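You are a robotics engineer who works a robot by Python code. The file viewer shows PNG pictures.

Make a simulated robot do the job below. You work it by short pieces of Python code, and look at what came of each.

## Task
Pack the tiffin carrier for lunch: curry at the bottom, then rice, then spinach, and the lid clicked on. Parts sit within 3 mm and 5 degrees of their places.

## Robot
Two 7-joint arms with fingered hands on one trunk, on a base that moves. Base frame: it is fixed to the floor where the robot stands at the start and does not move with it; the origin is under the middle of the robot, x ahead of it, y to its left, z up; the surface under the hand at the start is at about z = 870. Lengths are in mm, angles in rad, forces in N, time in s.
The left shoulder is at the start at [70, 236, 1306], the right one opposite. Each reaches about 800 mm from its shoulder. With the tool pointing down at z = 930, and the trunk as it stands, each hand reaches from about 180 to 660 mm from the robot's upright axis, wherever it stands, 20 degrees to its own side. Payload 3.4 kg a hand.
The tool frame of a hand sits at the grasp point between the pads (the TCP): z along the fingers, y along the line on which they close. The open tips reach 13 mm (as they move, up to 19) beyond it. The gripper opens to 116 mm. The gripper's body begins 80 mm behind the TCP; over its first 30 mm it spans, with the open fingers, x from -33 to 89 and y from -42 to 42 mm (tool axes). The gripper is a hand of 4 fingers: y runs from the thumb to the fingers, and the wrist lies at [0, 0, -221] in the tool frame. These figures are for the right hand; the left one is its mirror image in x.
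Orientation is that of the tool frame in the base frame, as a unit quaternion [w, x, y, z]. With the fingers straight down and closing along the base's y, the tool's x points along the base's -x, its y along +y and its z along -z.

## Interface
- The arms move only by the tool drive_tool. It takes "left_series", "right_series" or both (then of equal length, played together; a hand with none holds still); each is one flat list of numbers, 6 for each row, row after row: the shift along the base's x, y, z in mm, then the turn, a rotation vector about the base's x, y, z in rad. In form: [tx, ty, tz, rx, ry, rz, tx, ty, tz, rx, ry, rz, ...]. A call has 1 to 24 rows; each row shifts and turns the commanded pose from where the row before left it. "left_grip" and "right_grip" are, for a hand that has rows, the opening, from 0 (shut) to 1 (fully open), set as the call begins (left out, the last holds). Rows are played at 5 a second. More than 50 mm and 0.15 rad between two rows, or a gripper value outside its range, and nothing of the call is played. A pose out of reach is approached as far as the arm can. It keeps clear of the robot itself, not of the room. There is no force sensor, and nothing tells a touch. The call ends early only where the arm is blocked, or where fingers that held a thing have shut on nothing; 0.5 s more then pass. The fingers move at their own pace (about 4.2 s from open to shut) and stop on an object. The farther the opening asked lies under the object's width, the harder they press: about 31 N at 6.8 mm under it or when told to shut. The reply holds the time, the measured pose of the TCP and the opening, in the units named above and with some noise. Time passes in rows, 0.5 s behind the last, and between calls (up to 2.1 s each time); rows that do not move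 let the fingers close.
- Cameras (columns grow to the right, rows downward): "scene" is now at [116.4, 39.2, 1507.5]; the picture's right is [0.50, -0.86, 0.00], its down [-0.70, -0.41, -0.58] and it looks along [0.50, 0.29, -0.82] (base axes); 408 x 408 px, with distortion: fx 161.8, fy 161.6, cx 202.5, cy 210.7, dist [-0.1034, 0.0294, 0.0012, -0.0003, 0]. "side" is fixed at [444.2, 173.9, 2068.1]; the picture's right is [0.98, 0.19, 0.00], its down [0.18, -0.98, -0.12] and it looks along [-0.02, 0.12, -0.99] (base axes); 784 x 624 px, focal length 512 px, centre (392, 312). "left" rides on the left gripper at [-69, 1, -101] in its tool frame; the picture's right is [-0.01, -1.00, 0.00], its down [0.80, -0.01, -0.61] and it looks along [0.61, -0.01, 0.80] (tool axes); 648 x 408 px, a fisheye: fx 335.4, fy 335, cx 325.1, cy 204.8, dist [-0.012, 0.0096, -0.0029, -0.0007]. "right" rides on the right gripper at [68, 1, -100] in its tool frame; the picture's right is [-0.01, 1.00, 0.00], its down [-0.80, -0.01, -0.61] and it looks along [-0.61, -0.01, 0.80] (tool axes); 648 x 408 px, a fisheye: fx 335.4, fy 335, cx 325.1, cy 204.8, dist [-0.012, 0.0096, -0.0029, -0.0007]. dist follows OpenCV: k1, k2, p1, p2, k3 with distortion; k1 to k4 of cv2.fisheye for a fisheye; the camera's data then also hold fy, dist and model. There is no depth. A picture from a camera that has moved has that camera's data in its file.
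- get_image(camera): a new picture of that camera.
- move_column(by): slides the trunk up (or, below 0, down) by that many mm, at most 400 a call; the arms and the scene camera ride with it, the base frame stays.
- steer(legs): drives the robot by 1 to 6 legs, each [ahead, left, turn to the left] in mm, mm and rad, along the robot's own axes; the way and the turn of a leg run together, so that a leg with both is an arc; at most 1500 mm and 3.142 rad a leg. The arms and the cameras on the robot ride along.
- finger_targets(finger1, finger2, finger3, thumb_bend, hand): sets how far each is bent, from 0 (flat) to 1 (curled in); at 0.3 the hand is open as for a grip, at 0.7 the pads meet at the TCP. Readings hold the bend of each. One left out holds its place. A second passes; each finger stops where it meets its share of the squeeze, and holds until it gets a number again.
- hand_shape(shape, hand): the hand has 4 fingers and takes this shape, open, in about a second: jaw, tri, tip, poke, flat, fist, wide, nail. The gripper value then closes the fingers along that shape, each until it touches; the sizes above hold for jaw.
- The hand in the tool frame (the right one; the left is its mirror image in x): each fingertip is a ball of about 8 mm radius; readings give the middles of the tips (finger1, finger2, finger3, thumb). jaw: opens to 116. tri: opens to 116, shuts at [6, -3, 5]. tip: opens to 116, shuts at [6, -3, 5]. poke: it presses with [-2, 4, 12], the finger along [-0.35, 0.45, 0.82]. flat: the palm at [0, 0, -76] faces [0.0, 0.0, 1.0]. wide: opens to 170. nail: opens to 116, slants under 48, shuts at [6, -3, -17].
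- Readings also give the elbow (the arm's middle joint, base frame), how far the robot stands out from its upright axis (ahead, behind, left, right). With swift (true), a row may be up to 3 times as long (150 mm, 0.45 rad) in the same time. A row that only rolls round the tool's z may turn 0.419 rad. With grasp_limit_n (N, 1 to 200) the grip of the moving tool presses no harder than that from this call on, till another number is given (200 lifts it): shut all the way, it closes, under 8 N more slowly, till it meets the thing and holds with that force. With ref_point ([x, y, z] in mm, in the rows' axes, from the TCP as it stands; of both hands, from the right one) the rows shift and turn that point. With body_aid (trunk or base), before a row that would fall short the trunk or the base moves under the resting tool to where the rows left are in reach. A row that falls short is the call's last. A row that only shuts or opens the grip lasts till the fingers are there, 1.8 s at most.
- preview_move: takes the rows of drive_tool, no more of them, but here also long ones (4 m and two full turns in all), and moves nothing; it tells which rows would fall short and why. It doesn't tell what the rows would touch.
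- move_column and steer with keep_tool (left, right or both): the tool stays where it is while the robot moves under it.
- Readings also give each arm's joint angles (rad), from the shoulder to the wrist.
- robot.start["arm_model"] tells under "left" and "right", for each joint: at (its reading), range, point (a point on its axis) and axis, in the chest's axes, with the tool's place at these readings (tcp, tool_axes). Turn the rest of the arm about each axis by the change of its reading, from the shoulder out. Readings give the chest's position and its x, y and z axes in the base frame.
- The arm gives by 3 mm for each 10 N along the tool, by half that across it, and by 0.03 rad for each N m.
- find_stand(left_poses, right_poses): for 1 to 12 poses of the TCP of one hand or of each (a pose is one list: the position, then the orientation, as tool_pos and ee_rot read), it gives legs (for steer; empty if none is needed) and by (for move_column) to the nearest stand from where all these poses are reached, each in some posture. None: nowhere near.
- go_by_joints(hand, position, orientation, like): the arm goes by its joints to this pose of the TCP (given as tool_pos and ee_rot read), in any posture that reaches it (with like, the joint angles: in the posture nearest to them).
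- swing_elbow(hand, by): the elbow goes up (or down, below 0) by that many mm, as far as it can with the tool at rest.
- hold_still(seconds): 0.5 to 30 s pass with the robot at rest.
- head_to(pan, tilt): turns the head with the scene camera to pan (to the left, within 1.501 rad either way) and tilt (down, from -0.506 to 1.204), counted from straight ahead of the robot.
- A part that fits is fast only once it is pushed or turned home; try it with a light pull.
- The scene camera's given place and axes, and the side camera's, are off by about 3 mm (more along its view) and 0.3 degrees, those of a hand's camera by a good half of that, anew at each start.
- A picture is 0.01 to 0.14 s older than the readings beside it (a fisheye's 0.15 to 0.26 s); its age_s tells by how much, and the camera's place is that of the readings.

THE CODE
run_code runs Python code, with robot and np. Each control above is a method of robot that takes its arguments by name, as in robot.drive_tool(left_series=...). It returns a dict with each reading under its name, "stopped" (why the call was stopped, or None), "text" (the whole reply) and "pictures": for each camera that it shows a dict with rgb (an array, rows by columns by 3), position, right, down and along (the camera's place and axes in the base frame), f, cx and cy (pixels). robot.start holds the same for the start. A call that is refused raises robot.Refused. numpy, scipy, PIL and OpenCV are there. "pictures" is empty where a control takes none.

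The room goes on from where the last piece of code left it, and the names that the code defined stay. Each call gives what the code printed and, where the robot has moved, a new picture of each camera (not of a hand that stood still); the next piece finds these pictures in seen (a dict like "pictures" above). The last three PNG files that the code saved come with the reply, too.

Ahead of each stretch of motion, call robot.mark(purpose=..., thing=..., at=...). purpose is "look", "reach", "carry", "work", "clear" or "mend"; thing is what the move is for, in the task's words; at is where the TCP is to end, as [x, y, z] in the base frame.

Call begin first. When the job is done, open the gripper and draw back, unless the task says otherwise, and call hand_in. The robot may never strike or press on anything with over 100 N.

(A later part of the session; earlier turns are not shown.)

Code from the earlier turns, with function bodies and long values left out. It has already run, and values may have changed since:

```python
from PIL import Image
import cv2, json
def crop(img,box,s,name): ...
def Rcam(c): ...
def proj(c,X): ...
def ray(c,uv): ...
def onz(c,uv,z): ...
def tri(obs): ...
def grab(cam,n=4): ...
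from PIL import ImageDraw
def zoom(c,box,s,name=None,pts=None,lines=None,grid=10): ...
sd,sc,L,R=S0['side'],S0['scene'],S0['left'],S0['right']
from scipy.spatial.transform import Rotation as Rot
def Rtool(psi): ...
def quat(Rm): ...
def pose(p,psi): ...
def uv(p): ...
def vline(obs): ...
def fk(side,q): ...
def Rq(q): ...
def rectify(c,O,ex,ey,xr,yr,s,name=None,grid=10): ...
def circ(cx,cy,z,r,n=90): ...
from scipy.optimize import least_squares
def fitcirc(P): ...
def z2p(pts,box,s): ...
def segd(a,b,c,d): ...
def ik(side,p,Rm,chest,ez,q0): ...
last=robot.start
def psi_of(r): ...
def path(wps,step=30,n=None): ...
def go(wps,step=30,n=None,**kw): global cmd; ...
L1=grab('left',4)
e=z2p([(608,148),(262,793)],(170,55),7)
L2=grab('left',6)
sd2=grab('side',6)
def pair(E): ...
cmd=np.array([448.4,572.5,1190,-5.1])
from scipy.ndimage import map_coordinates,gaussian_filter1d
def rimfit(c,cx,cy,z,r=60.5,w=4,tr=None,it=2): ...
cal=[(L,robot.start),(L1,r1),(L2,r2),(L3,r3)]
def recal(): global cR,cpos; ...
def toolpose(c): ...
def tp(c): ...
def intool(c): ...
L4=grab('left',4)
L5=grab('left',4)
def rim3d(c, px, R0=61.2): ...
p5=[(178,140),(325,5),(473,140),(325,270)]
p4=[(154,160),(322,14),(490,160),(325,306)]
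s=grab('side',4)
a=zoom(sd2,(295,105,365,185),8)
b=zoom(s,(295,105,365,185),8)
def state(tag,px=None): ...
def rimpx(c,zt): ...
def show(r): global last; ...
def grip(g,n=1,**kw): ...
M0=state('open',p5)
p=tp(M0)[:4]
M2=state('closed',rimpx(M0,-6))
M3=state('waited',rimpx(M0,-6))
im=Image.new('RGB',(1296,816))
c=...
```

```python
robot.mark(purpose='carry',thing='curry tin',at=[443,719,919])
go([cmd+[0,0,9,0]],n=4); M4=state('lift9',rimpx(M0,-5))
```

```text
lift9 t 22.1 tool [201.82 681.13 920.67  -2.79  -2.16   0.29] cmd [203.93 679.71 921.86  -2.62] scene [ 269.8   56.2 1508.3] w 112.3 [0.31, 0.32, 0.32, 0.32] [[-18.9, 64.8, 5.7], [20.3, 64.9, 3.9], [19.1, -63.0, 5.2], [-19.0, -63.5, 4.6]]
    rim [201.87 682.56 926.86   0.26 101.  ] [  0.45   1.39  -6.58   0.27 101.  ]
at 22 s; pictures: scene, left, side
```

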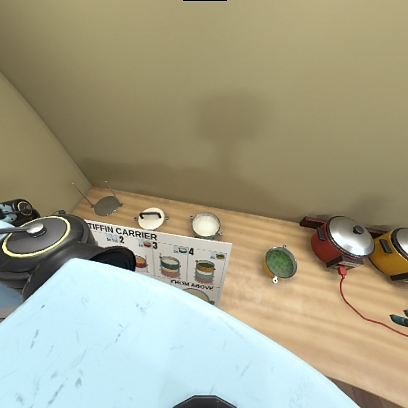

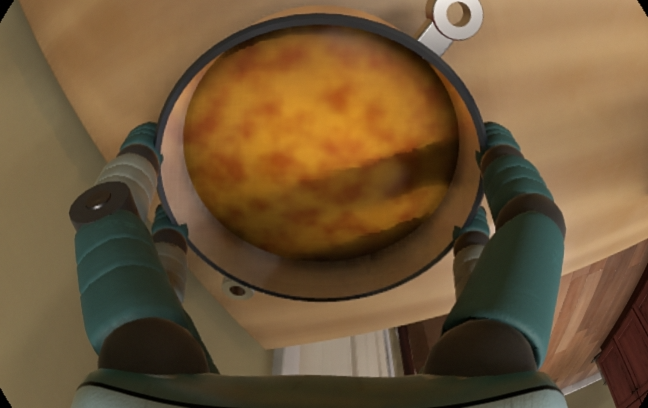

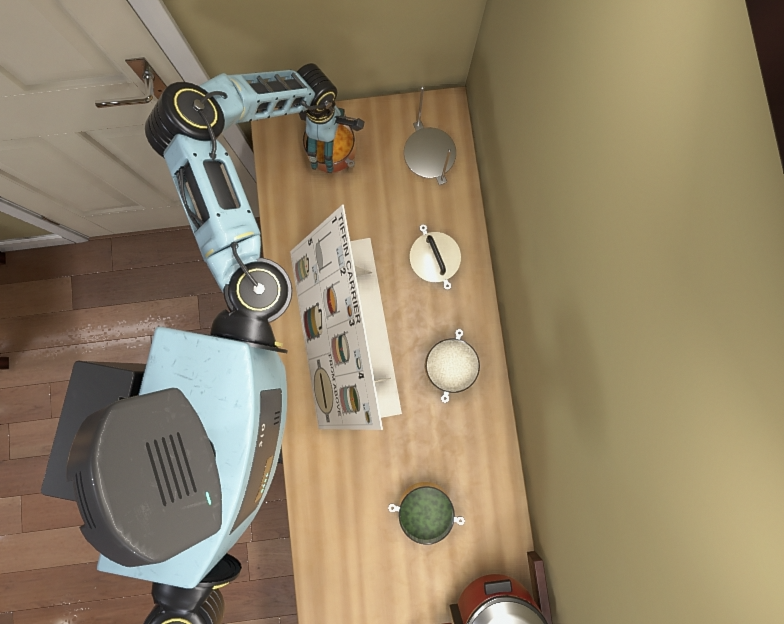

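```python
M5=state('now',rimpx(M0,-6))
show(robot.hold_still(seconds=1.5)); M6=state('held',rimpx(M0,-6))
im=Image.new('RGB',(1500,500))
for i,c in enumerate([M3,M4,M6]): im.paste(zoom(c,(415,0,515,100),5),(i*500,0))
im.save('a.png')
zoom(M6,(50,0,590,380),2.6,'b.png',grid=20)
```

```text
now t 22.1 tool [201.82 681.13 920.67  -2.79  -2.16   0.29] cmd [203.93 679.71 921.86  -2.62] scene [ 269.8   56.2 1508.3] w 112.3 [0.31, 0.32, 0.32, 0.32] [[-18.9, 64.8, 5.7], [20.3, 64.9, 3.9], [19.1, -63.0, 5.2], [-19.0, -63.5, 4.6]]
    rim [201.88 682.57 926.86   0.25 101.  ] [ 0.45  1.38 -6.58  0.23 99.  ]
held t 23.6 tool [201.9  681.13 920.69  -2.79  -2.38   0.33] cmd [203.93 679.71 921.86  -2.62] scene [ 269.8   56.2 1508.3] w 112.3 [0.31, 0.32, 0.32, 0.32] [[-18.9, 64.8, 5.7], [20.3, 64.9, 3.9], [19.1, -63.0, 5.2], [-19.0, -63.5, 4.6]]
    rim [202.02 682.64 926.78   0.24  99.  ] [  0.43   1.48  -6.53   0.29 101.  ]
at 24 s; pictures: scene, side, a.png, b.png
```

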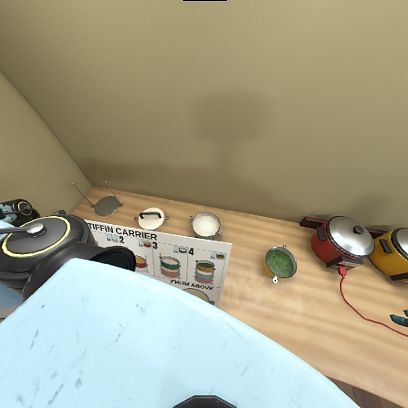

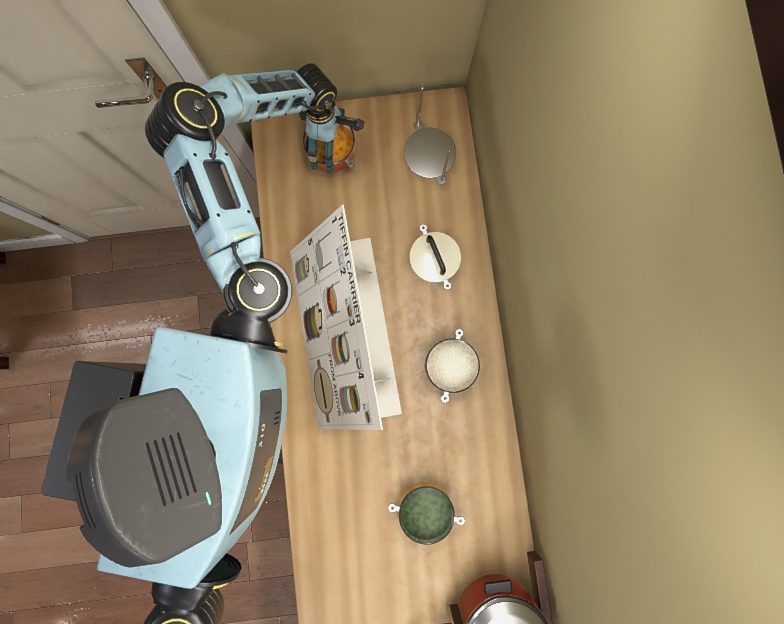

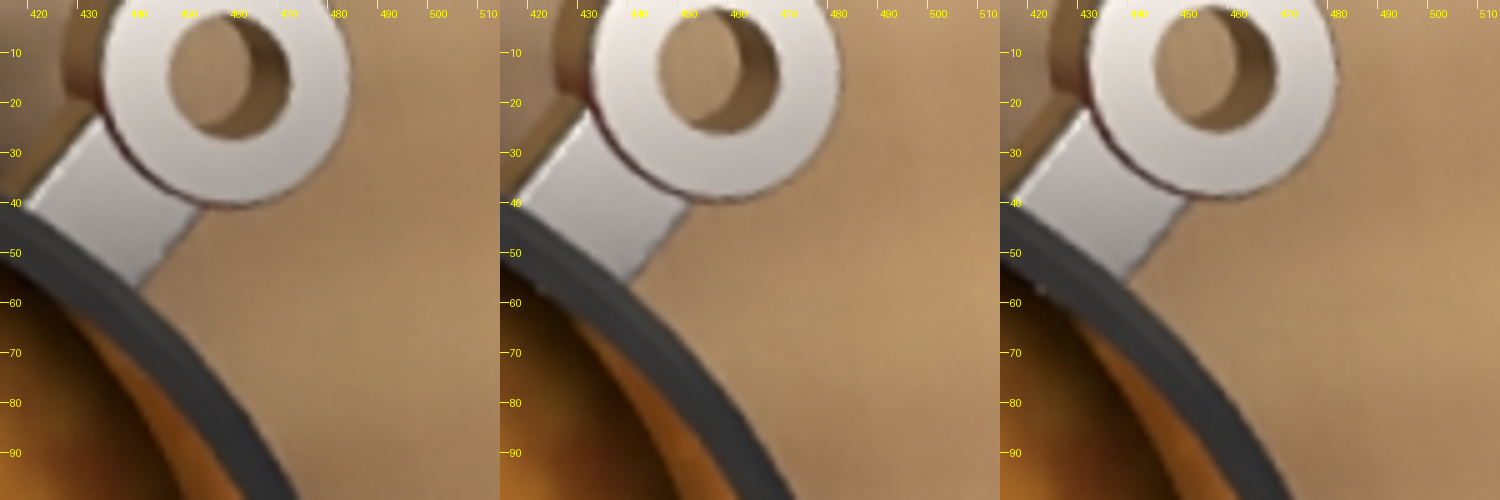

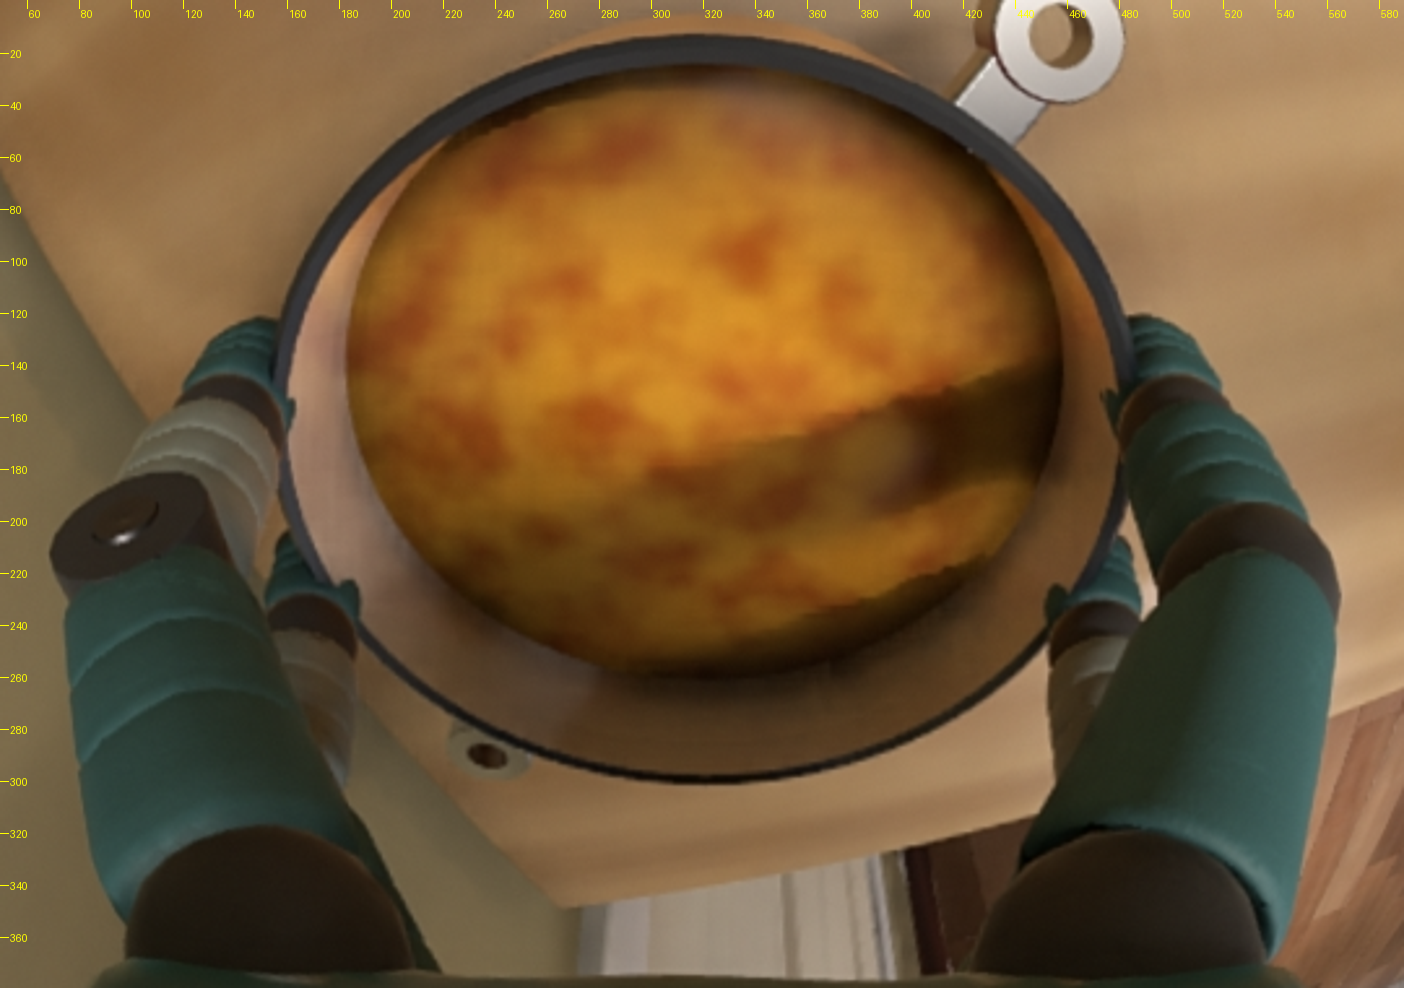

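```python
def earview(c,zt,pos,name=None,s=18,w=14,circs=(4,8)):
    ct=intool(c); ims=[]
    for (x,y) in pos:
        im=rectify(ct,(x,y,zt),(0,-1,0),(1,0,0),(-w,w),(-w,w),s,grid=0); 
        a=np.array(im).astype(float); hi=np.percentile(a,99.5); im=Image.fromarray(np.clip(a*245/hi,0,255).astype(np.uint8)); d=ImageDraw.Draw(im)
        for r in circs:
            for t in np.radians(np.arange(0,360,10)):
                X,Y=(w+r*np.cos(t))*s,(w+r*np.sin(t))*s; d.ellipse([X-1,Y-1,X+1,Y+1],fill=(0,255,255))
        ims.append(im)
    W=ims[0].width; o=Image.new('RGB',(W*len(ims),W))
    for i,im in enumerate(ims): o.paste(im,(i*W,0))
    if name:o.save(name)
    return o
def ringscore(c,x,y,z,r,sign,ts):
    img=c['g']; out=[]
    for dr in (-.45,.45):
        m=proj(c,np.c_[x+(r+dr)*np.cos(ts),y+(r+dr)*np.sin(ts),np.full(len(ts),z)]); out.append(map_coordinates(img,[m[:,1],m[:,0]],order=1,mode='nearest'))
    ok=m[:,1]>1
    return sign*np.mean(np.tanh((out[0]-out[1])*6)[ok])
def earfit(c,x,y,z,ro=8,ri=4,free=False):
    from scipy.optimize import minimize
    c=dict(c); f=c['rgb'].astype(float)+5; c['g']=cv2.GaussianBlur(f[...,2]/f[...,0]+0.25*np.log(f[...,2]),(0,0),0.5)
    a0=np.arctan2(y,x); to=a0+np.radians(np.arange(-120,121,4)); ti=np.radians(np.arange(0,360,6))
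    def cost(p):
        r1,r2=(p[2],p[3]) if len(p)>2 else (ro,ri)
        return -ringscore(c,p[0],p[1],z,r1,1,to)-ringscore(c,p[0],p[1],z,r2,-1,ti)
    g=min([(cost([x+i,y+j]),x+i,y+j) for i in np.arange(-4,4.1,.5) for j in np.arange(-4,4.1,.5)])
    p0=np.array(list(g[1:])+([ro,ri] if free else []))
    s=minimize(cost,p0,method='Nelder-Mead',options=dict(initial_simplex=np.vstack([p0,p0+.3*np.eye(len(p0))]),xatol=.01))
    return np.r_[s.x,-s.fun]
ct=intool(M6)
for z in (-3,-1,1,3): E=onz(ct,[(457.5,12.8),(236.8,290)],z); print(z,E.round(1).tolist(),pair(E))
E=onz(ct,[(457.5,12.8),(236.8,290)],1)
F=[earfit(ct,e[0],e[1],1,free=True) for e in E]; print(F)
earview(M6,1,[f[:2] for f in F],'a.png')
```

```text
-3 [[-63.8, -38.5, -3.0], [59.3, 41.6, -3.0]] (array([-2.2,  1.6, -3. ]), 146.9, 33.06)
-1 [[-63.7, -39.2, -1.0], [61.9, 42.5, -1.0]] (array([-0.9,  1.6, -1. ]), 149.9, 33.06)
1 [[-63.6, -40.0, 1.0], [64.5, 43.3, 1.0]] (array([0.5, 1.7, 1. ]), 152.8, 33.06)
3 [[-63.5, -40.8, 3.0], [67.1, 44.2, 3.0]] (array([1.8, 1.7, 3. ]), 155.8, 33.06)
[array([-63.42, -40.09,   8.24,   4.01,   1.97]), array([64.79, 42.97,  8.35,  3.7 ,  1.32])]
at 24 s; pictures: a.png
```

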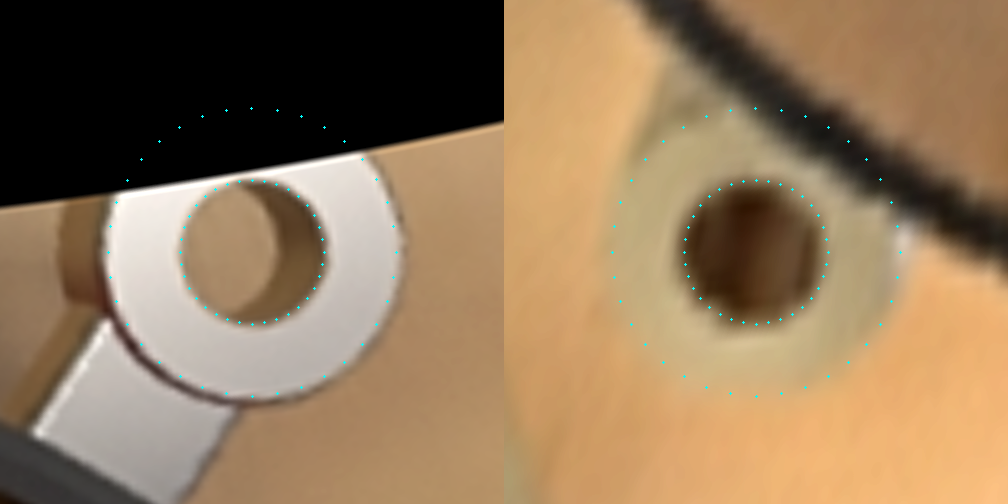

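```python
off=cmd-tp(M6)[:4]
wp=[np.array(w)+off for w in [(208,682,980,-3),(250,689,1075,-5),(330,703,1105,-8),(425,719,1102,-12),(442,722,1088,-14)]]
t=robot.preview_move(left_series=path([cmd]+wp,step=20).ravel().tolist())['text'];print(t)
if t.startswith('every'):
    go(wp,step=20); M7=state('over',rimpx(M0,-6)); print(last['left_elbow'],last['left_joint angles'])
    zoom(M7,(390,0,510,80),10,'a.png',grid=5,pts=proj(M7,[(482.8,658.5,1035.5),(483.3,657,1040),(482.8,658.5,868)]))
```

```text
every row is in reach
left fingertips at the last pose, as now bent (base frame): [[476.0, 778.0, 1084.0], [439.0, 787.0, 1084.0], [409.0, 663.0, 1084.0], [446.0, 654.0, 1084.0]]
over t 29.0 tool [ 441.67  719.45 1089.05  -13.94    3.33    2.73] cmd [ 444.04  720.58 1089.18  -13.83] scene [ 271.5   56.5 1508.3] w 112.1 [0.32, 0.33, 0.33, 0.32] [[-18.8, 62.1, 5.2], [18.9, 61.5, 5.5], [18.8, -61.3, 5.6], [-20.2, -60.4, 6.0]]
    rim [ 440.43  721.11 1093.62    0.48   62.  ] [ 1.07  2.55 -2.93  0.45 65.  ]
[206.3, 525.6, 1341.7] [0.885, 1.806, -1.091, 1.19, -1.365, 1.449, -2.403]
at 29 s; pictures: scene, left, side, a.png
```

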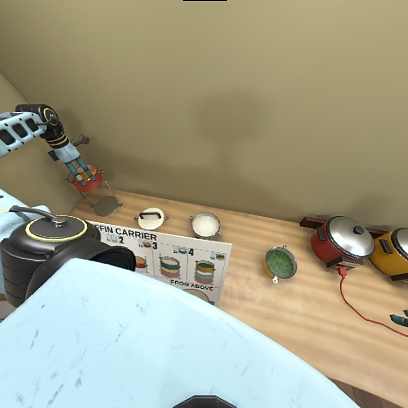

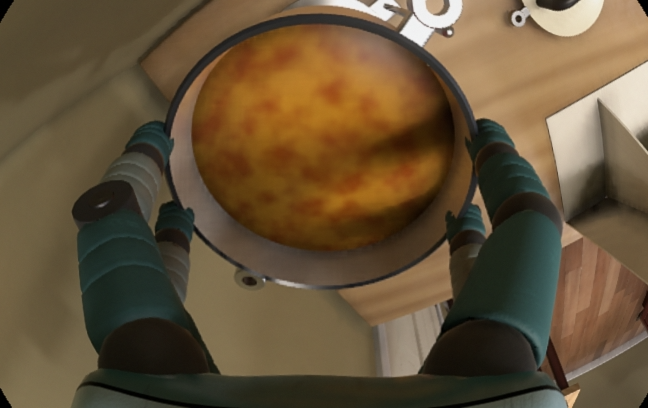

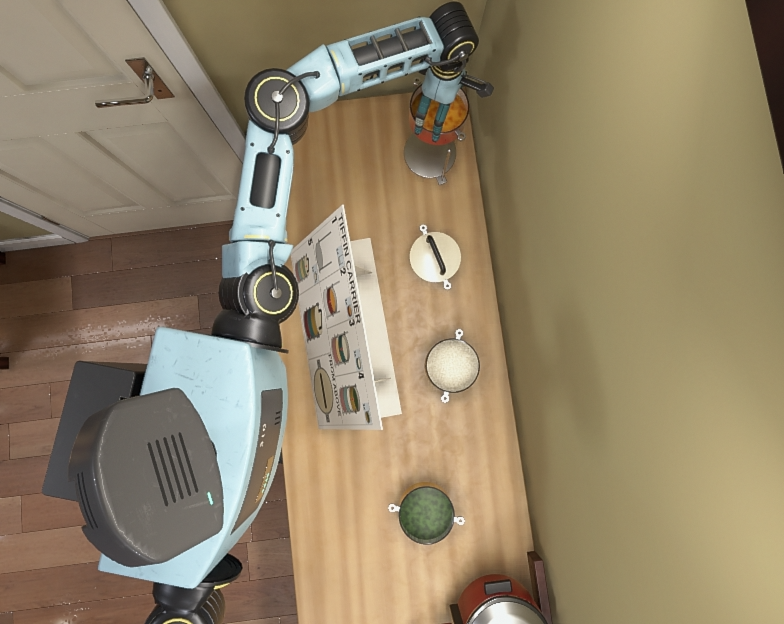

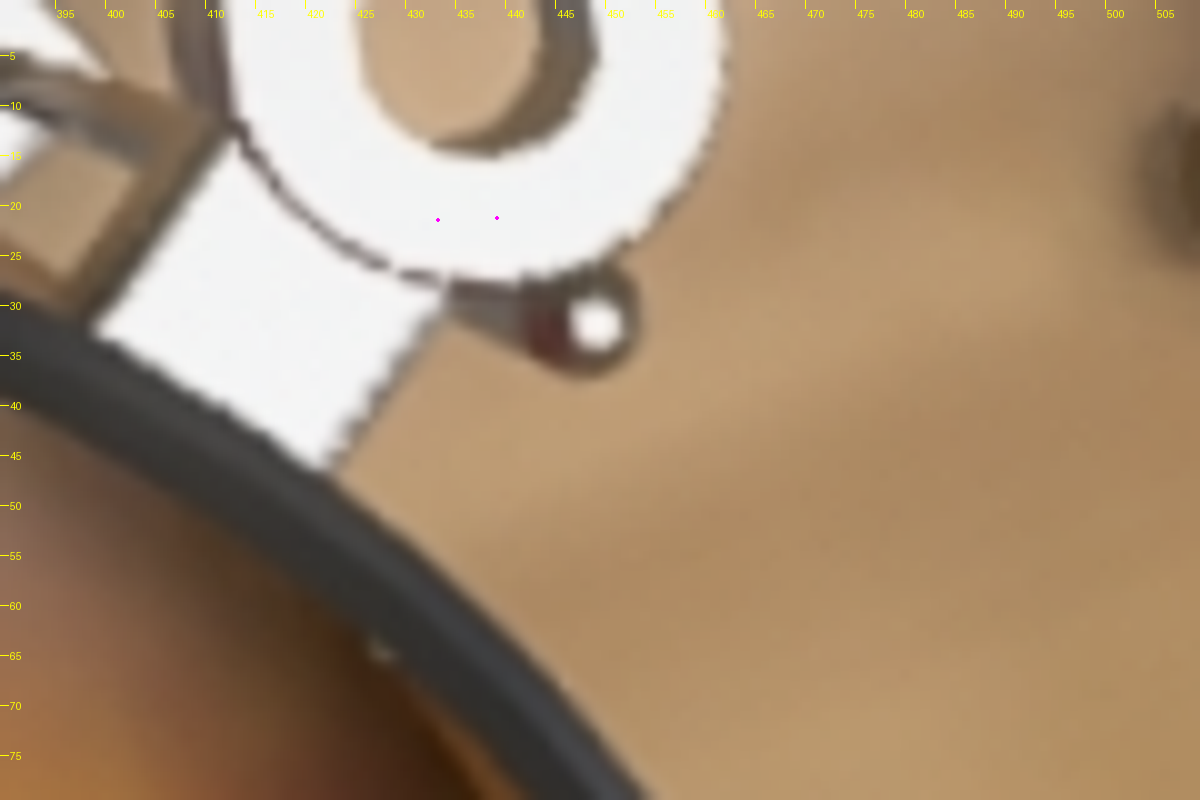

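```python
M8=grab('left',4); s8=grab('side',4); print(tp(M8), np.abs(M8['rgb'].astype(float)-M7['rgb']).mean())
print('B',tri([(L2,(209.9,45.1)),(M8,(447.6,31.4))]))
for z in (1035,1040,1045,1050): print(z,onz(L2,(209.9,45.1),z),onz(M8,(447.6,31.4),z),onz(sd,(449,149.6),z))
ct=intool(M8)
for z in (3,5,7): E=onz(ct,[(437.2,2.8),(250,280)],z); print(z,E.round(1).tolist(),pair(E))
zoom(M8,(130,0,560,320),3.3,'a.png',grid=20)
im=Image.new('RGB',(1400,840)); im.paste(zoom(M7,(360,0,560,60),7),(0,0)); im.paste(zoom(M8,(360,0,560,60),7),(0,420)); im.save('b.png')
zoom(s8,(390,60,500,195),8,'c.png')
```

```text
[ 441.67  719.45 1089.05  -13.94    3.33    2.73] 3.2808868917937546
B (array([ 481.73,  655.05, 1044.71]), [array([0.2, 3.4]), array([-0.5, -5.8])])
1035 [[ 483.14  658.16 1035.  ]] [[ 477.15  651.97 1035.  ]] [[ 474.81  661.   1035.  ]]
1040 [[ 483.79  656.35 1040.  ]] [[ 478.12  653.61 1040.  ]] [[ 474.66  658.64 1040.  ]]
1045 [[ 484.44  654.54 1045.  ]] [[ 479.1   655.25 1045.  ]] [[ 474.52  656.28 1045.  ]]
1050 [[ 485.09  652.73 1050.  ]] [[ 480.07  656.89 1050.  ]] [[ 474.37  653.92 1050.  ]]
3 [[-65.7, -33.8, 3.0], [58.4, 35.8, 3.0]] (array([-3.7,  1. ,  3. ]), 142.4, 29.28)
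5 [[-65.7, -34.5, 5.0], [60.9, 36.5, 5.0]] (array([-2.4,  1. ,  5. ]), 145.1, 29.28)
7 [[-65.7, -35.1, 7.0], [63.3, 37.2, 7.0]] (array([-1.2,  1. ,  7. ]), 147.8, 29.28)
at 29 s; pictures: a.png, b.png, c.png
```

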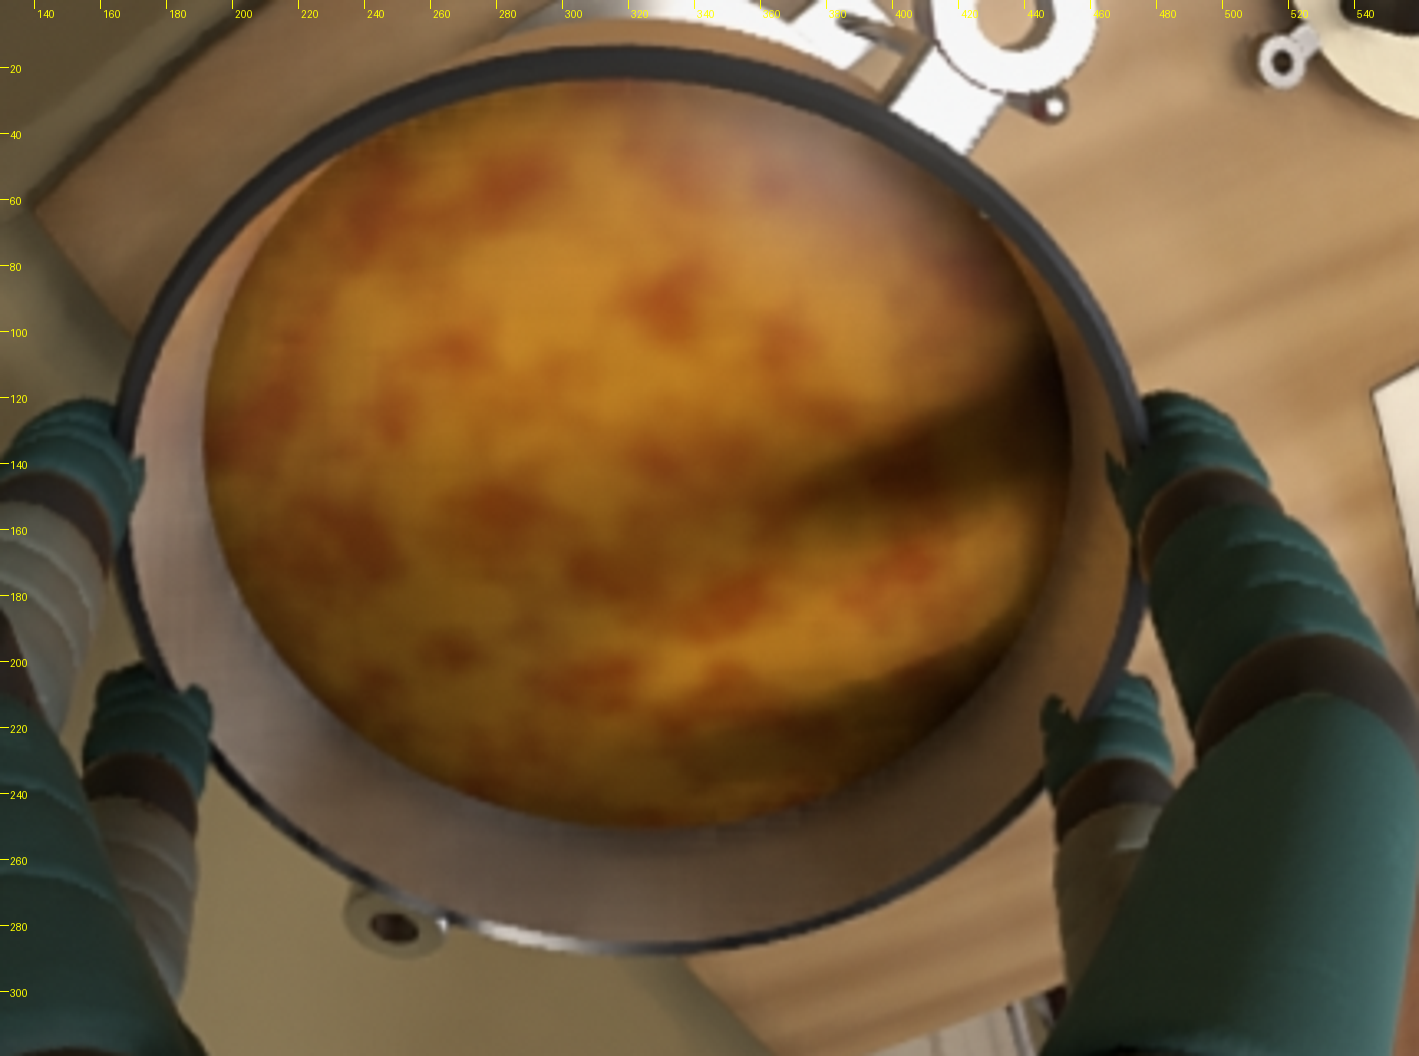

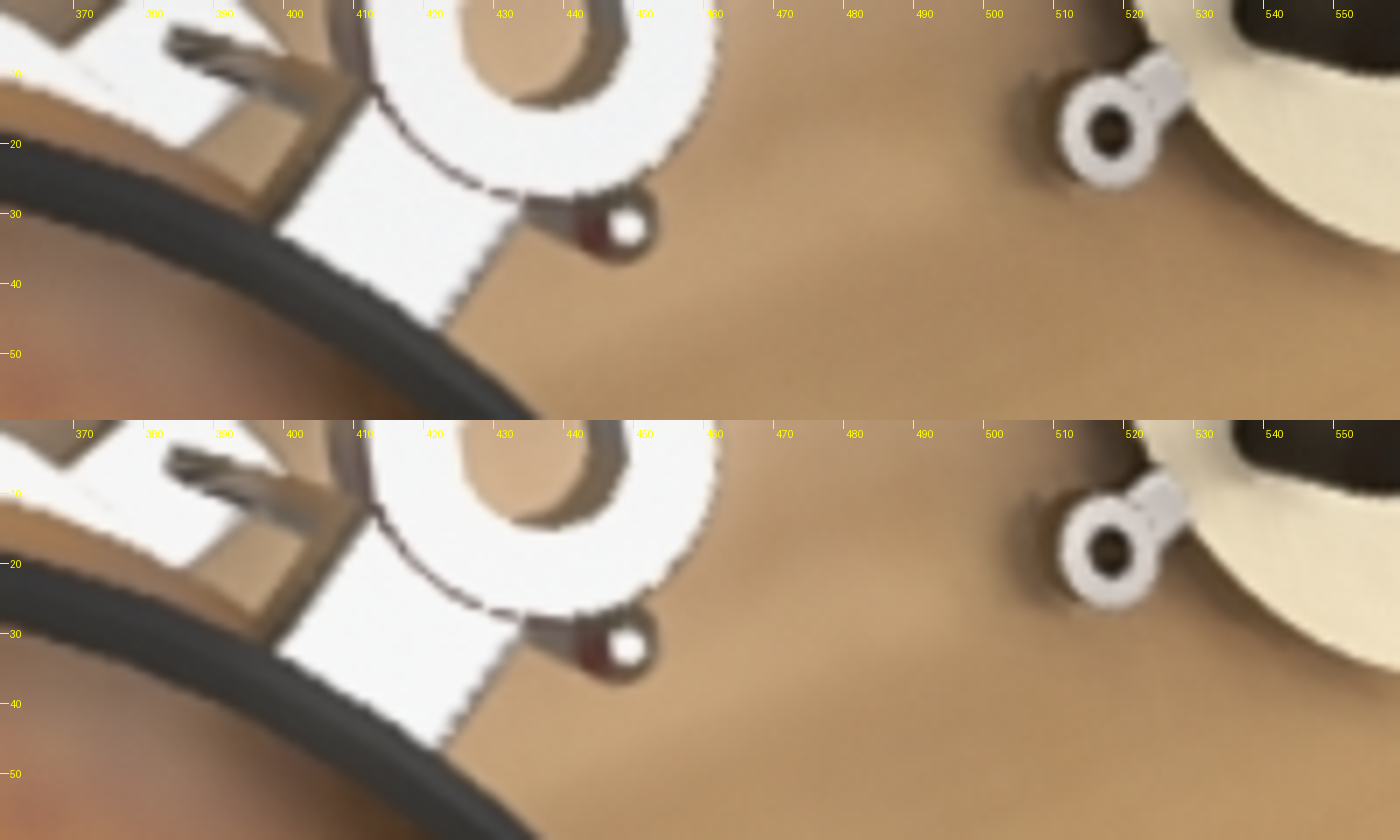

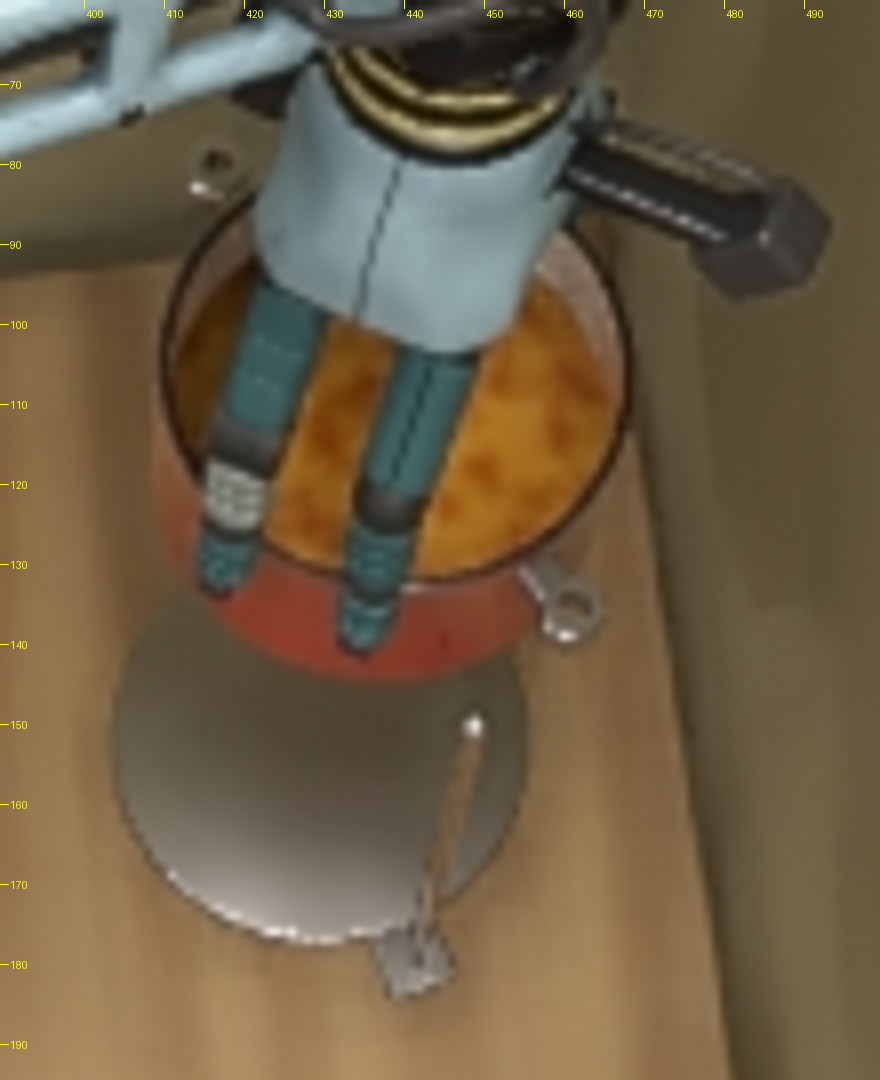

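```python
TIN=dict(R=61.2,a=76.35,h=7.6,ro=8.25,ri=4.0)   # tin frame: origin rim centre, z down, x to the far eyelet
def tinX(p,X): return X@Rot.from_euler('zyx',p[[5,4,3]],degrees=True).as_matrix().T+p[:3]
def tinfit(c,p0,ws=(2.5,1.5,1.0,1.0),name=None):
    ct=intool(c); f=c['rgb'].astype(float)+5; H,W=f.shape[:2]; lum=f.sum(2)
    lf=np.stack([cv2.GaussianBlur(f[...,i],(0,0),0.5) for i in range(3)],-1)
    p=np.array(p0,float); T=TIN
    for w in ws:
        obs=[]
        curves=[(0,0,T['R'],[t for t in range(0,360,3) if not (60<(t+p[5])%180<120)],1,1.),
          (-T['a'],T['h'],T['ro'],range(50,311,8),0,1.),(-T['a'],T['h'],T['ri'],range(0,360,10),0,1.),
          (T['a'],T['h'],T['ro'],range(-80,101,10),0,.7),(T['a'],T['h'],T['ri'],range(0,360,10),0,1.)]
        for ci,(x0,z0,r,ts,sg,wt) in enumerate(curves):
            for t in np.radians(list(ts)):
                rs=np.arange(r-w,r+w,0.05); m=proj(ct,tinX(p,np.c_[x0+rs*np.cos(t),rs*np.sin(t),np.full(len(rs),z0)]))
                if m[:,1].min()<0.5: continue
                v=np.stack([map_coordinates(lf[...,i],[m[:,1],m[:,0]],order=1) for i in range(3)],1)
                g=gaussian_filter1d(v,5,axis=0,order=1,mode='nearest'); g=(g[:,0]-.7*g[:,2]) if sg else np.linalg.norm(g,axis=1)
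                i=np.argmax(g)
                if 3<i<len(rs)-4 and g[i]>.2: obs.append((m[i],x0,z0,r,wt,ci))
        px=np.array([o[0] for o in obs]); d=ray(ct,px); A=np.array([o[1:] for o in obs])
        def res(q):
            Rm=Rot.from_euler('zyx',q[[5,4,3]],degrees=True).as_matrix(); o=(ct['position']-q[:3])@Rm; dd=d@Rm
            X=o+dd*((A[:,1]-o[2])/dd[:,2])[:,None]; return (np.hypot(X[:,0]-A[:,0],X[:,1])-A[:,2])*A[:,3]
        s=least_squares(res,p,loss='cauchy',f_scale=.2); p=s.x
    info=[(int((A[:,4]==k).sum()),round(float(np.median(s.fun[A[:,4]==k])),2),round(float(np.median(np.abs(s.fun[A[:,4]==k]))),2)) for k in range(5) if (A[:,4]==k).any()]
    if name: zoom(c,(130,0,560,330),3.3,name,grid=20,pts=px,lines=[proj(ct,tinX(p,circ(x0,0,z0,r))) for x0,z0,r,*_ in curves])
    return p,info
for c,p0 in [(M0,(-.7,-.9,11.4,0,0,34)),(M3,(.5,1.2,-7.3,0,0,33.3)),(M6,(.5,1.5,-6.6,0,0,33))]: print(*tinfit(c,p0))
def tininit(c,near,far,rim):
    ct=intool(c); d=ray(ct,rim)
    def res(q):
        Rm=Rot.from_euler('zyx',q[[5,4,3]],degrees=True).as_matrix(); o=(ct['position']-q[:3])@Rm; dd=d@Rm; X=o-dd*(o[2]/dd[:,2])[:,None]
        return np.r_[np.hypot(X[:,0],X[:,1])-TIN['R'],.4*(proj(ct,tinX(q,np.array([[-TIN['a'],0,TIN['h']],[TIN['a'],0,TIN['h']]])))-[near,far]).ravel()]
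    return least_squares(res,np.array([0,0,-5,0,0,33.])).x
p0=tininit(M8,(437.2,2.8),(250,280),[(164,150),(322,12.5),(477,160),(325,289)]);print(p0)
p8,info=tinfit(M8,p0,name='a.png'); print(p8,info)
def tiles(items,name,w=14,s=10,nc=5):
    o=Image.new('RGB',(nc*2*w*s,((len(items)-1)//nc+1)*2*w*s))
    for i,(c,(u,v)) in enumerate(items):
        b=(int(u)-w,int(v)-w,int(u)+w,int(v)+w); o.paste(zoom(c,b,s,grid=5,pts=[(u,v)]),((i%nc)*2*w*s,(i//nc)*2*w*s))
    o.save(name)
tiles([(L2,(91,52)),(L2,(259,288)),(L2,(397,115)),(L2,(455,101)),(L2,(333,268)),(M8,(139,63)),(M8,(373,326)),(M8,(546,118)),(M8,(598,98)),(M8,(385,5)),(sd2,(465,86)),(sd2,(251,111)),(sd2,(371,238)),(sd2,(369,270)),(sd2,(290,251))],'b.png')
```

```text
[-0.61 -1.08 11.65 -0.35  0.31 34.14] [(80, 0.0, 0.1), (16, -0.01, 0.05), (26, 0.14, 0.14), (19, -0.03, 0.08), (36, -0.11, 0.15)]
[ 0.48  1.08 -7.14 -0.11  0.32 33.49] [(80, 0.0, 0.1), (18, -0.03, 0.05), (32, 0.15, 0.15), (19, 0.03, 0.07), (36, -0.05, 0.08)]
[ 0.47  1.44 -6.51 -0.17  0.12 33.08] [(80, 0.0, 0.06), (18, -0.04, 0.04), (29, 0.15, 0.15), (19, 0.0, 0.08), (36, -0.05, 0.14)]
[ 1.17  1.74  2.67  1.61  0.82 29.3 ]
[ 1.2   2.06  1.23  1.78 -0.25 29.13] [(77, 0.0, 0.1), (13, 0.05, 0.05), (20, 0.08, 0.08), (19, 0.02, 0.11), (36, -0.04, 0.09)]
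at 29 s; pictures: a.png, b.png
```

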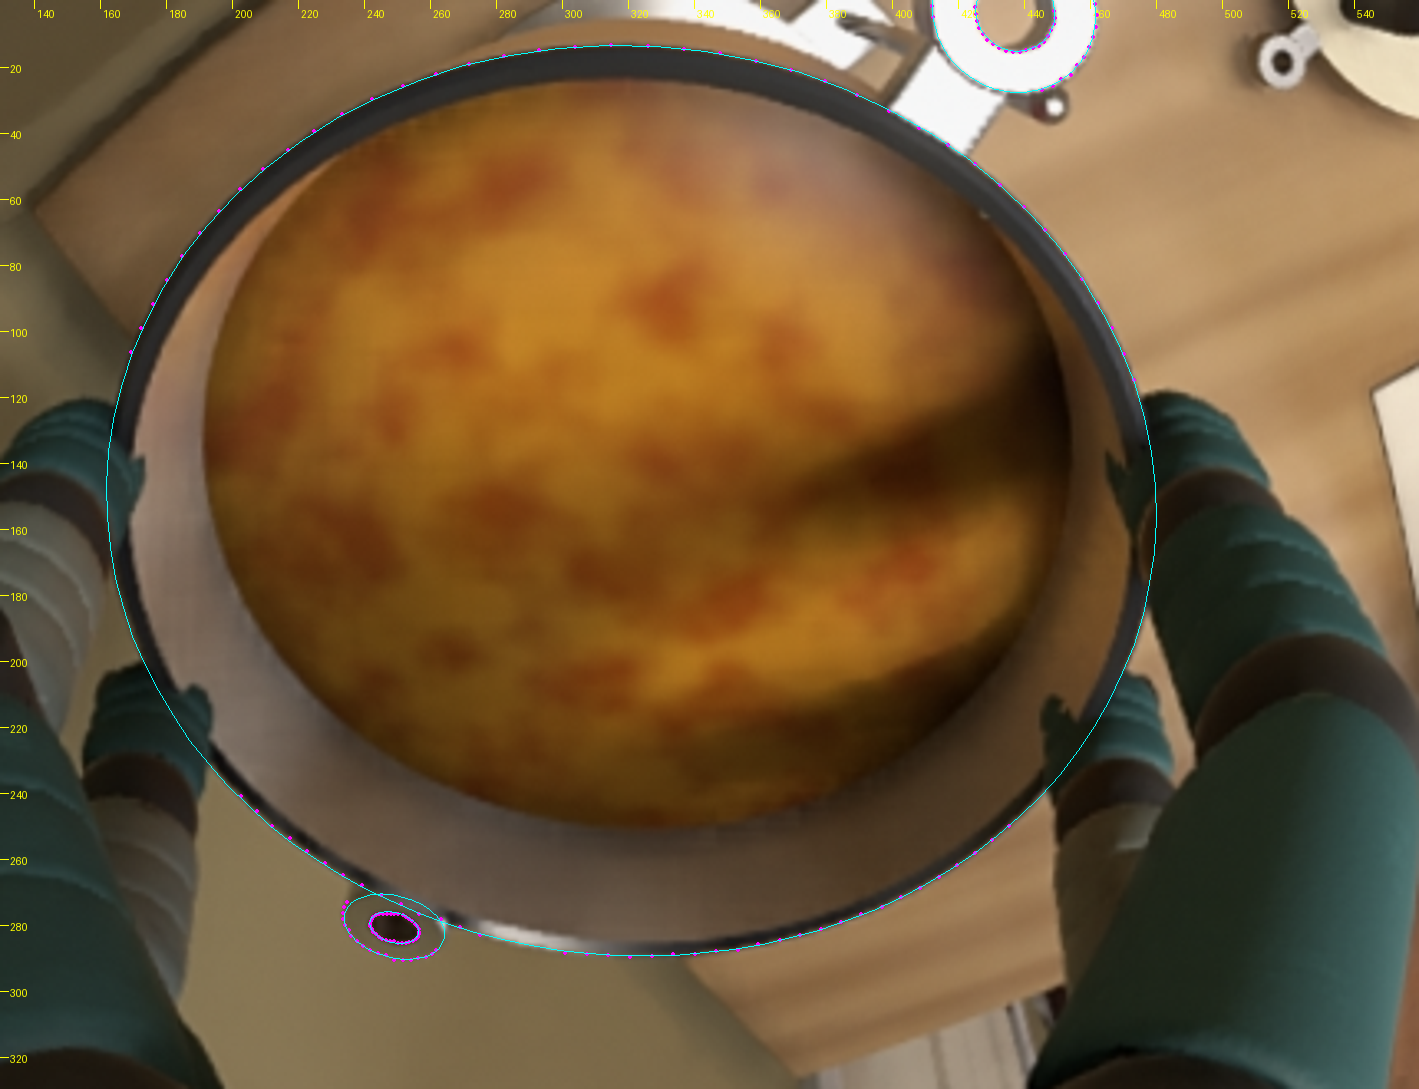

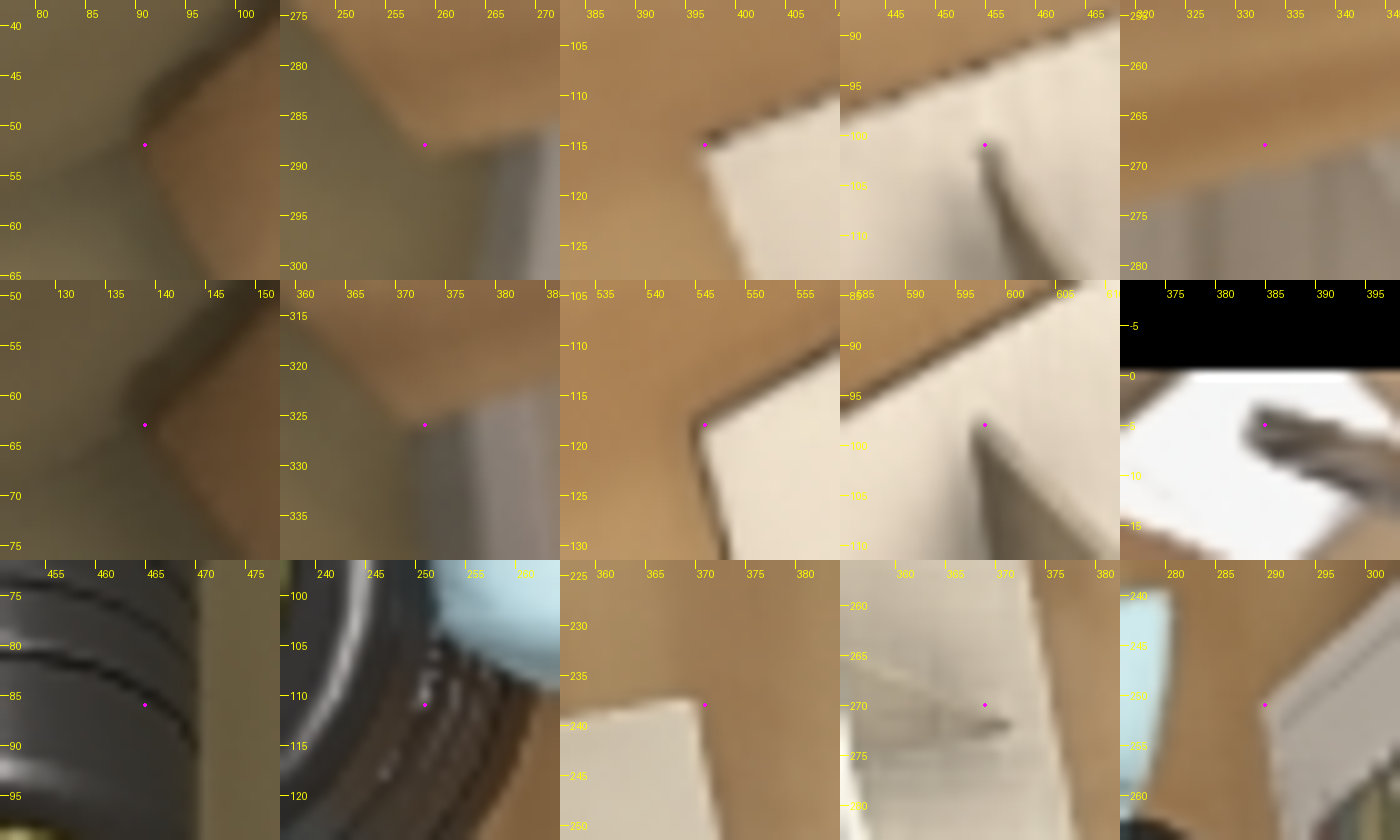

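```python
def adj(c,d,m=None):
    c2=dict(c); Rc=Rot.from_matrix(Rcam(c)).as_matrix(); pos=c['position'].copy()
    if m is not None: pos=pos+Rc.T@m[:3]; Rc=Rot.from_rotvec(m[3:]*1e-3).as_matrix()@Rc
    Rc=Rc@Rot.from_rotvec(d[3:]*1e-3).as_matrix().T; c2['position']=pos+d[:3]; c2['right'],c2['down'],c2['along']=Rc; return c2
views={'sd':(sd,False),'sc':(sc,False),'R':(R,False),'L':(L,True),'L1':(L1,True),'L2':(L2,True),'M8':(M8,True)}
OBS=[('sd','Af',(417.8,125.3)),('sd','At',(421.9,87.8)),('sd','Bt',(448.8,150)),('sd','Bf',(441.5,179.3)),('sd','l1',(422.8,227.3)),('sd','l2',(447,285.2)),('sd','card',(370.2,237.2)),('sd','gus',(371.8,272)),('sd','tc',(465,86.2)),
('sd','c1',(349.2,164.6)),('sd','c2',(307.8,120)),
('sc','At',(98,161)),('sc','Bt',(128.6,159)),('R','l1',(626.6,76.6)),('R','l2',(561,113)),('L','Af',(61,46)),
('L1','At',(53.3,5.4)),('L1','c1',tuple(e[0])),('L1','c2',tuple(e[1])),
('L2','Bt',(209.9,45.1)),('L2','At',(113.3,154.3)),('L2','Bf',(252.3,21.3)),('L2','Af',(173.8,95.9)),('L2','l1',(361.2,29.5)),('L2','card',(396.2,114.8)),('L2','gus',(455.2,100.8)),('L2','tc',(90.8,51.3)),('L2','tf',(259.5,289.5)),('L2','c1',(289.5,186.1)),('L2','c2',(245.2,250)),
('M8','Bt',(447.6,31.4)),('M8','Bf',(385.5,5.7)),('M8','l1',(518,18.3)),('M8','card',(545.5,118.3)),('M8','gus',(597.3,97.5)),('M8','tc',(139,62.7)),('M8','tf',(372,326.6))]
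def pts_of(x):
    cx,cy,a,hs,zt,zf,lx,ly,la,lz,ux,uy,ua,uz=x[:14]; D=lambda a:np.array([np.cos(np.radians(a)),np.sin(np.radians(a)),0])*hs
    P={'At':np.array([cx,cy,zt])+D(a),'Bt':np.array([cx,cy,zt])-D(a),'Af':np.array([cx,cy,zf])+D(a),'Bf':np.array([cx,cy,zf])-D(a),'l1':np.array([lx,ly,lz])+D(la),'l2':np.array([lx,ly,lz])-D(la),'c2':np.array([ux,uy,uz])+D(ua),'c1':np.array([ux,uy,uz])-D(ua)}
    for i,k in enumerate(['card','gus','tc','tf']): P[k]=x[14+3*i:17+3*i]
    return P
def BA():
    names=list(views)
    def res(x):
        P=pts_of(x); m=x[26:32]; out=[]; cs={k:adj(views[k][0],x[32+6*i:38+6*i],m if views[k][1] else None) for i,k in enumerate(names)}
        for v,k,uvp in OBS: out+=list((proj(cs[v],P[k])[0]-uvp)/(0.8 if k in('tc','tf','gus') or v in('L',) else 0.35))
        out+=list(m/[1.8,1.8,2.5,3,3,3])
        for i,k in enumerate(names): out+=list(x[32+6*i:38+6*i]/({'sd':[3,3,6,5,5,5],'sc':[4,4,5,6,6,6],'R':[3,3,3,4,4,4],'L':[3,3,1,2.5,2.5,3],'L1':[3,3,1,2.5,2.5,3]}.get(k,[1.2,1.2,1,2.5,2.5,2.5])))
        out+=[(P['tc'][2]-P['tf'][2])/.3,(x[5]-P['tc'][2]-3.5)/1.5,(P['card'][2]-P['tc'][2]-3)/2,(P['gus'][2]-P['card'][2])/1.5]
        return np.array(out)
    x0=np.r_[442,721,122.4,76,1038,871,497,470,122.3,877,201,681,142.3,913,340,490,870,360,410,870,490,910,868,-15,750,868,np.zeros(6+6*len(names))]
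    s=least_squares(res,x0); sg=np.sqrt(np.diag(np.linalg.inv(s.jac.T@s.jac)))
    print('chi2',2*s.cost,len(s.fun)-len(x0)); print(s.x[:14]);print(sg[:14]);print(s.x[14:26]);print('mount',s.x[26:32])
    for i,k in enumerate(names): print(k,s.x[32+6*i:38+6*i])
    return pts_of(s.x),{k:adj(views[k][0],s.x[32+6*i:38+6*i],s.x[26:32] if views[k][1] else None) for i,k in enumerate(names)}
PB,CB=BA()
pt,Rt=toolpose(CB['M8']); print('M8 adj',tp(CB['M8']))
for k in ('At','Bt'): print(k,'in tool',Rt.T@(PB[k]-pt))
EAR=np.array([[-TIN['a'],0,TIN['h']],[TIN['a'],0,TIN['h']]]); print('ears',tinX(p8,EAR)); print('side pred',proj(CB['sd'],tinX(p8,EAR)@Rt.T+pt),'seen (460.8,135.3),(416.4,80.3)')
```

```text
chi2 27.579780856093468 52
[ 438.85  717.68  122.64   74.72 1040.6   876.27  496.86  463.51  122.72
  884.24  200.41  679.26  142.41  914.15]
[1.81 2.02 0.2  0.34 2.28 2.85 1.76 1.73 0.31 2.74 2.28 2.18 0.23 2.85]
[337.72 482.55 875.37 357.33 399.82 875.44 495.   902.91 872.47 -15.13
 740.94 872.47]
mount [ 0.05  0.84  1.25  0.59 -2.53 -0.  ]
sd [ 1.51 -0.17 -1.97 -1.54 -3.03 -0.02]
sc [-0.54  0.06 -2.73 -2.41  1.96 -0.24]
R [ 1.14  1.69  1.48  2.65 -0.77 -1.53]
L [ 0.94  0.43  0.04  0.22 -0.27 -0.38]
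L1 [ 0.86 -0.68  0.58  0.53  1.17 -0.81]
L2 [-2.59 -0.75  0.88 -0.77 -0.06  1.34]
M8 [ 1.93  0.54 -1.5  -1.35 -0.09  0.56]
M8 adj [ 442.18  719.8  1087.01  -13.82    3.48   -0.57]
At in tool [57.05 48.61 46.23]
Bt in tool [-51.27 -54.34  46.58]
ears [[-65.53 -35.31   7.38]
 [ 67.86  38.96  10.28]]
side pred [[461.29 136.12]
 [416.21  80.04]] seen (460.8,135.3),(416.4,80.3)
at 29 s; pictures: none, as the robot has not moved
```

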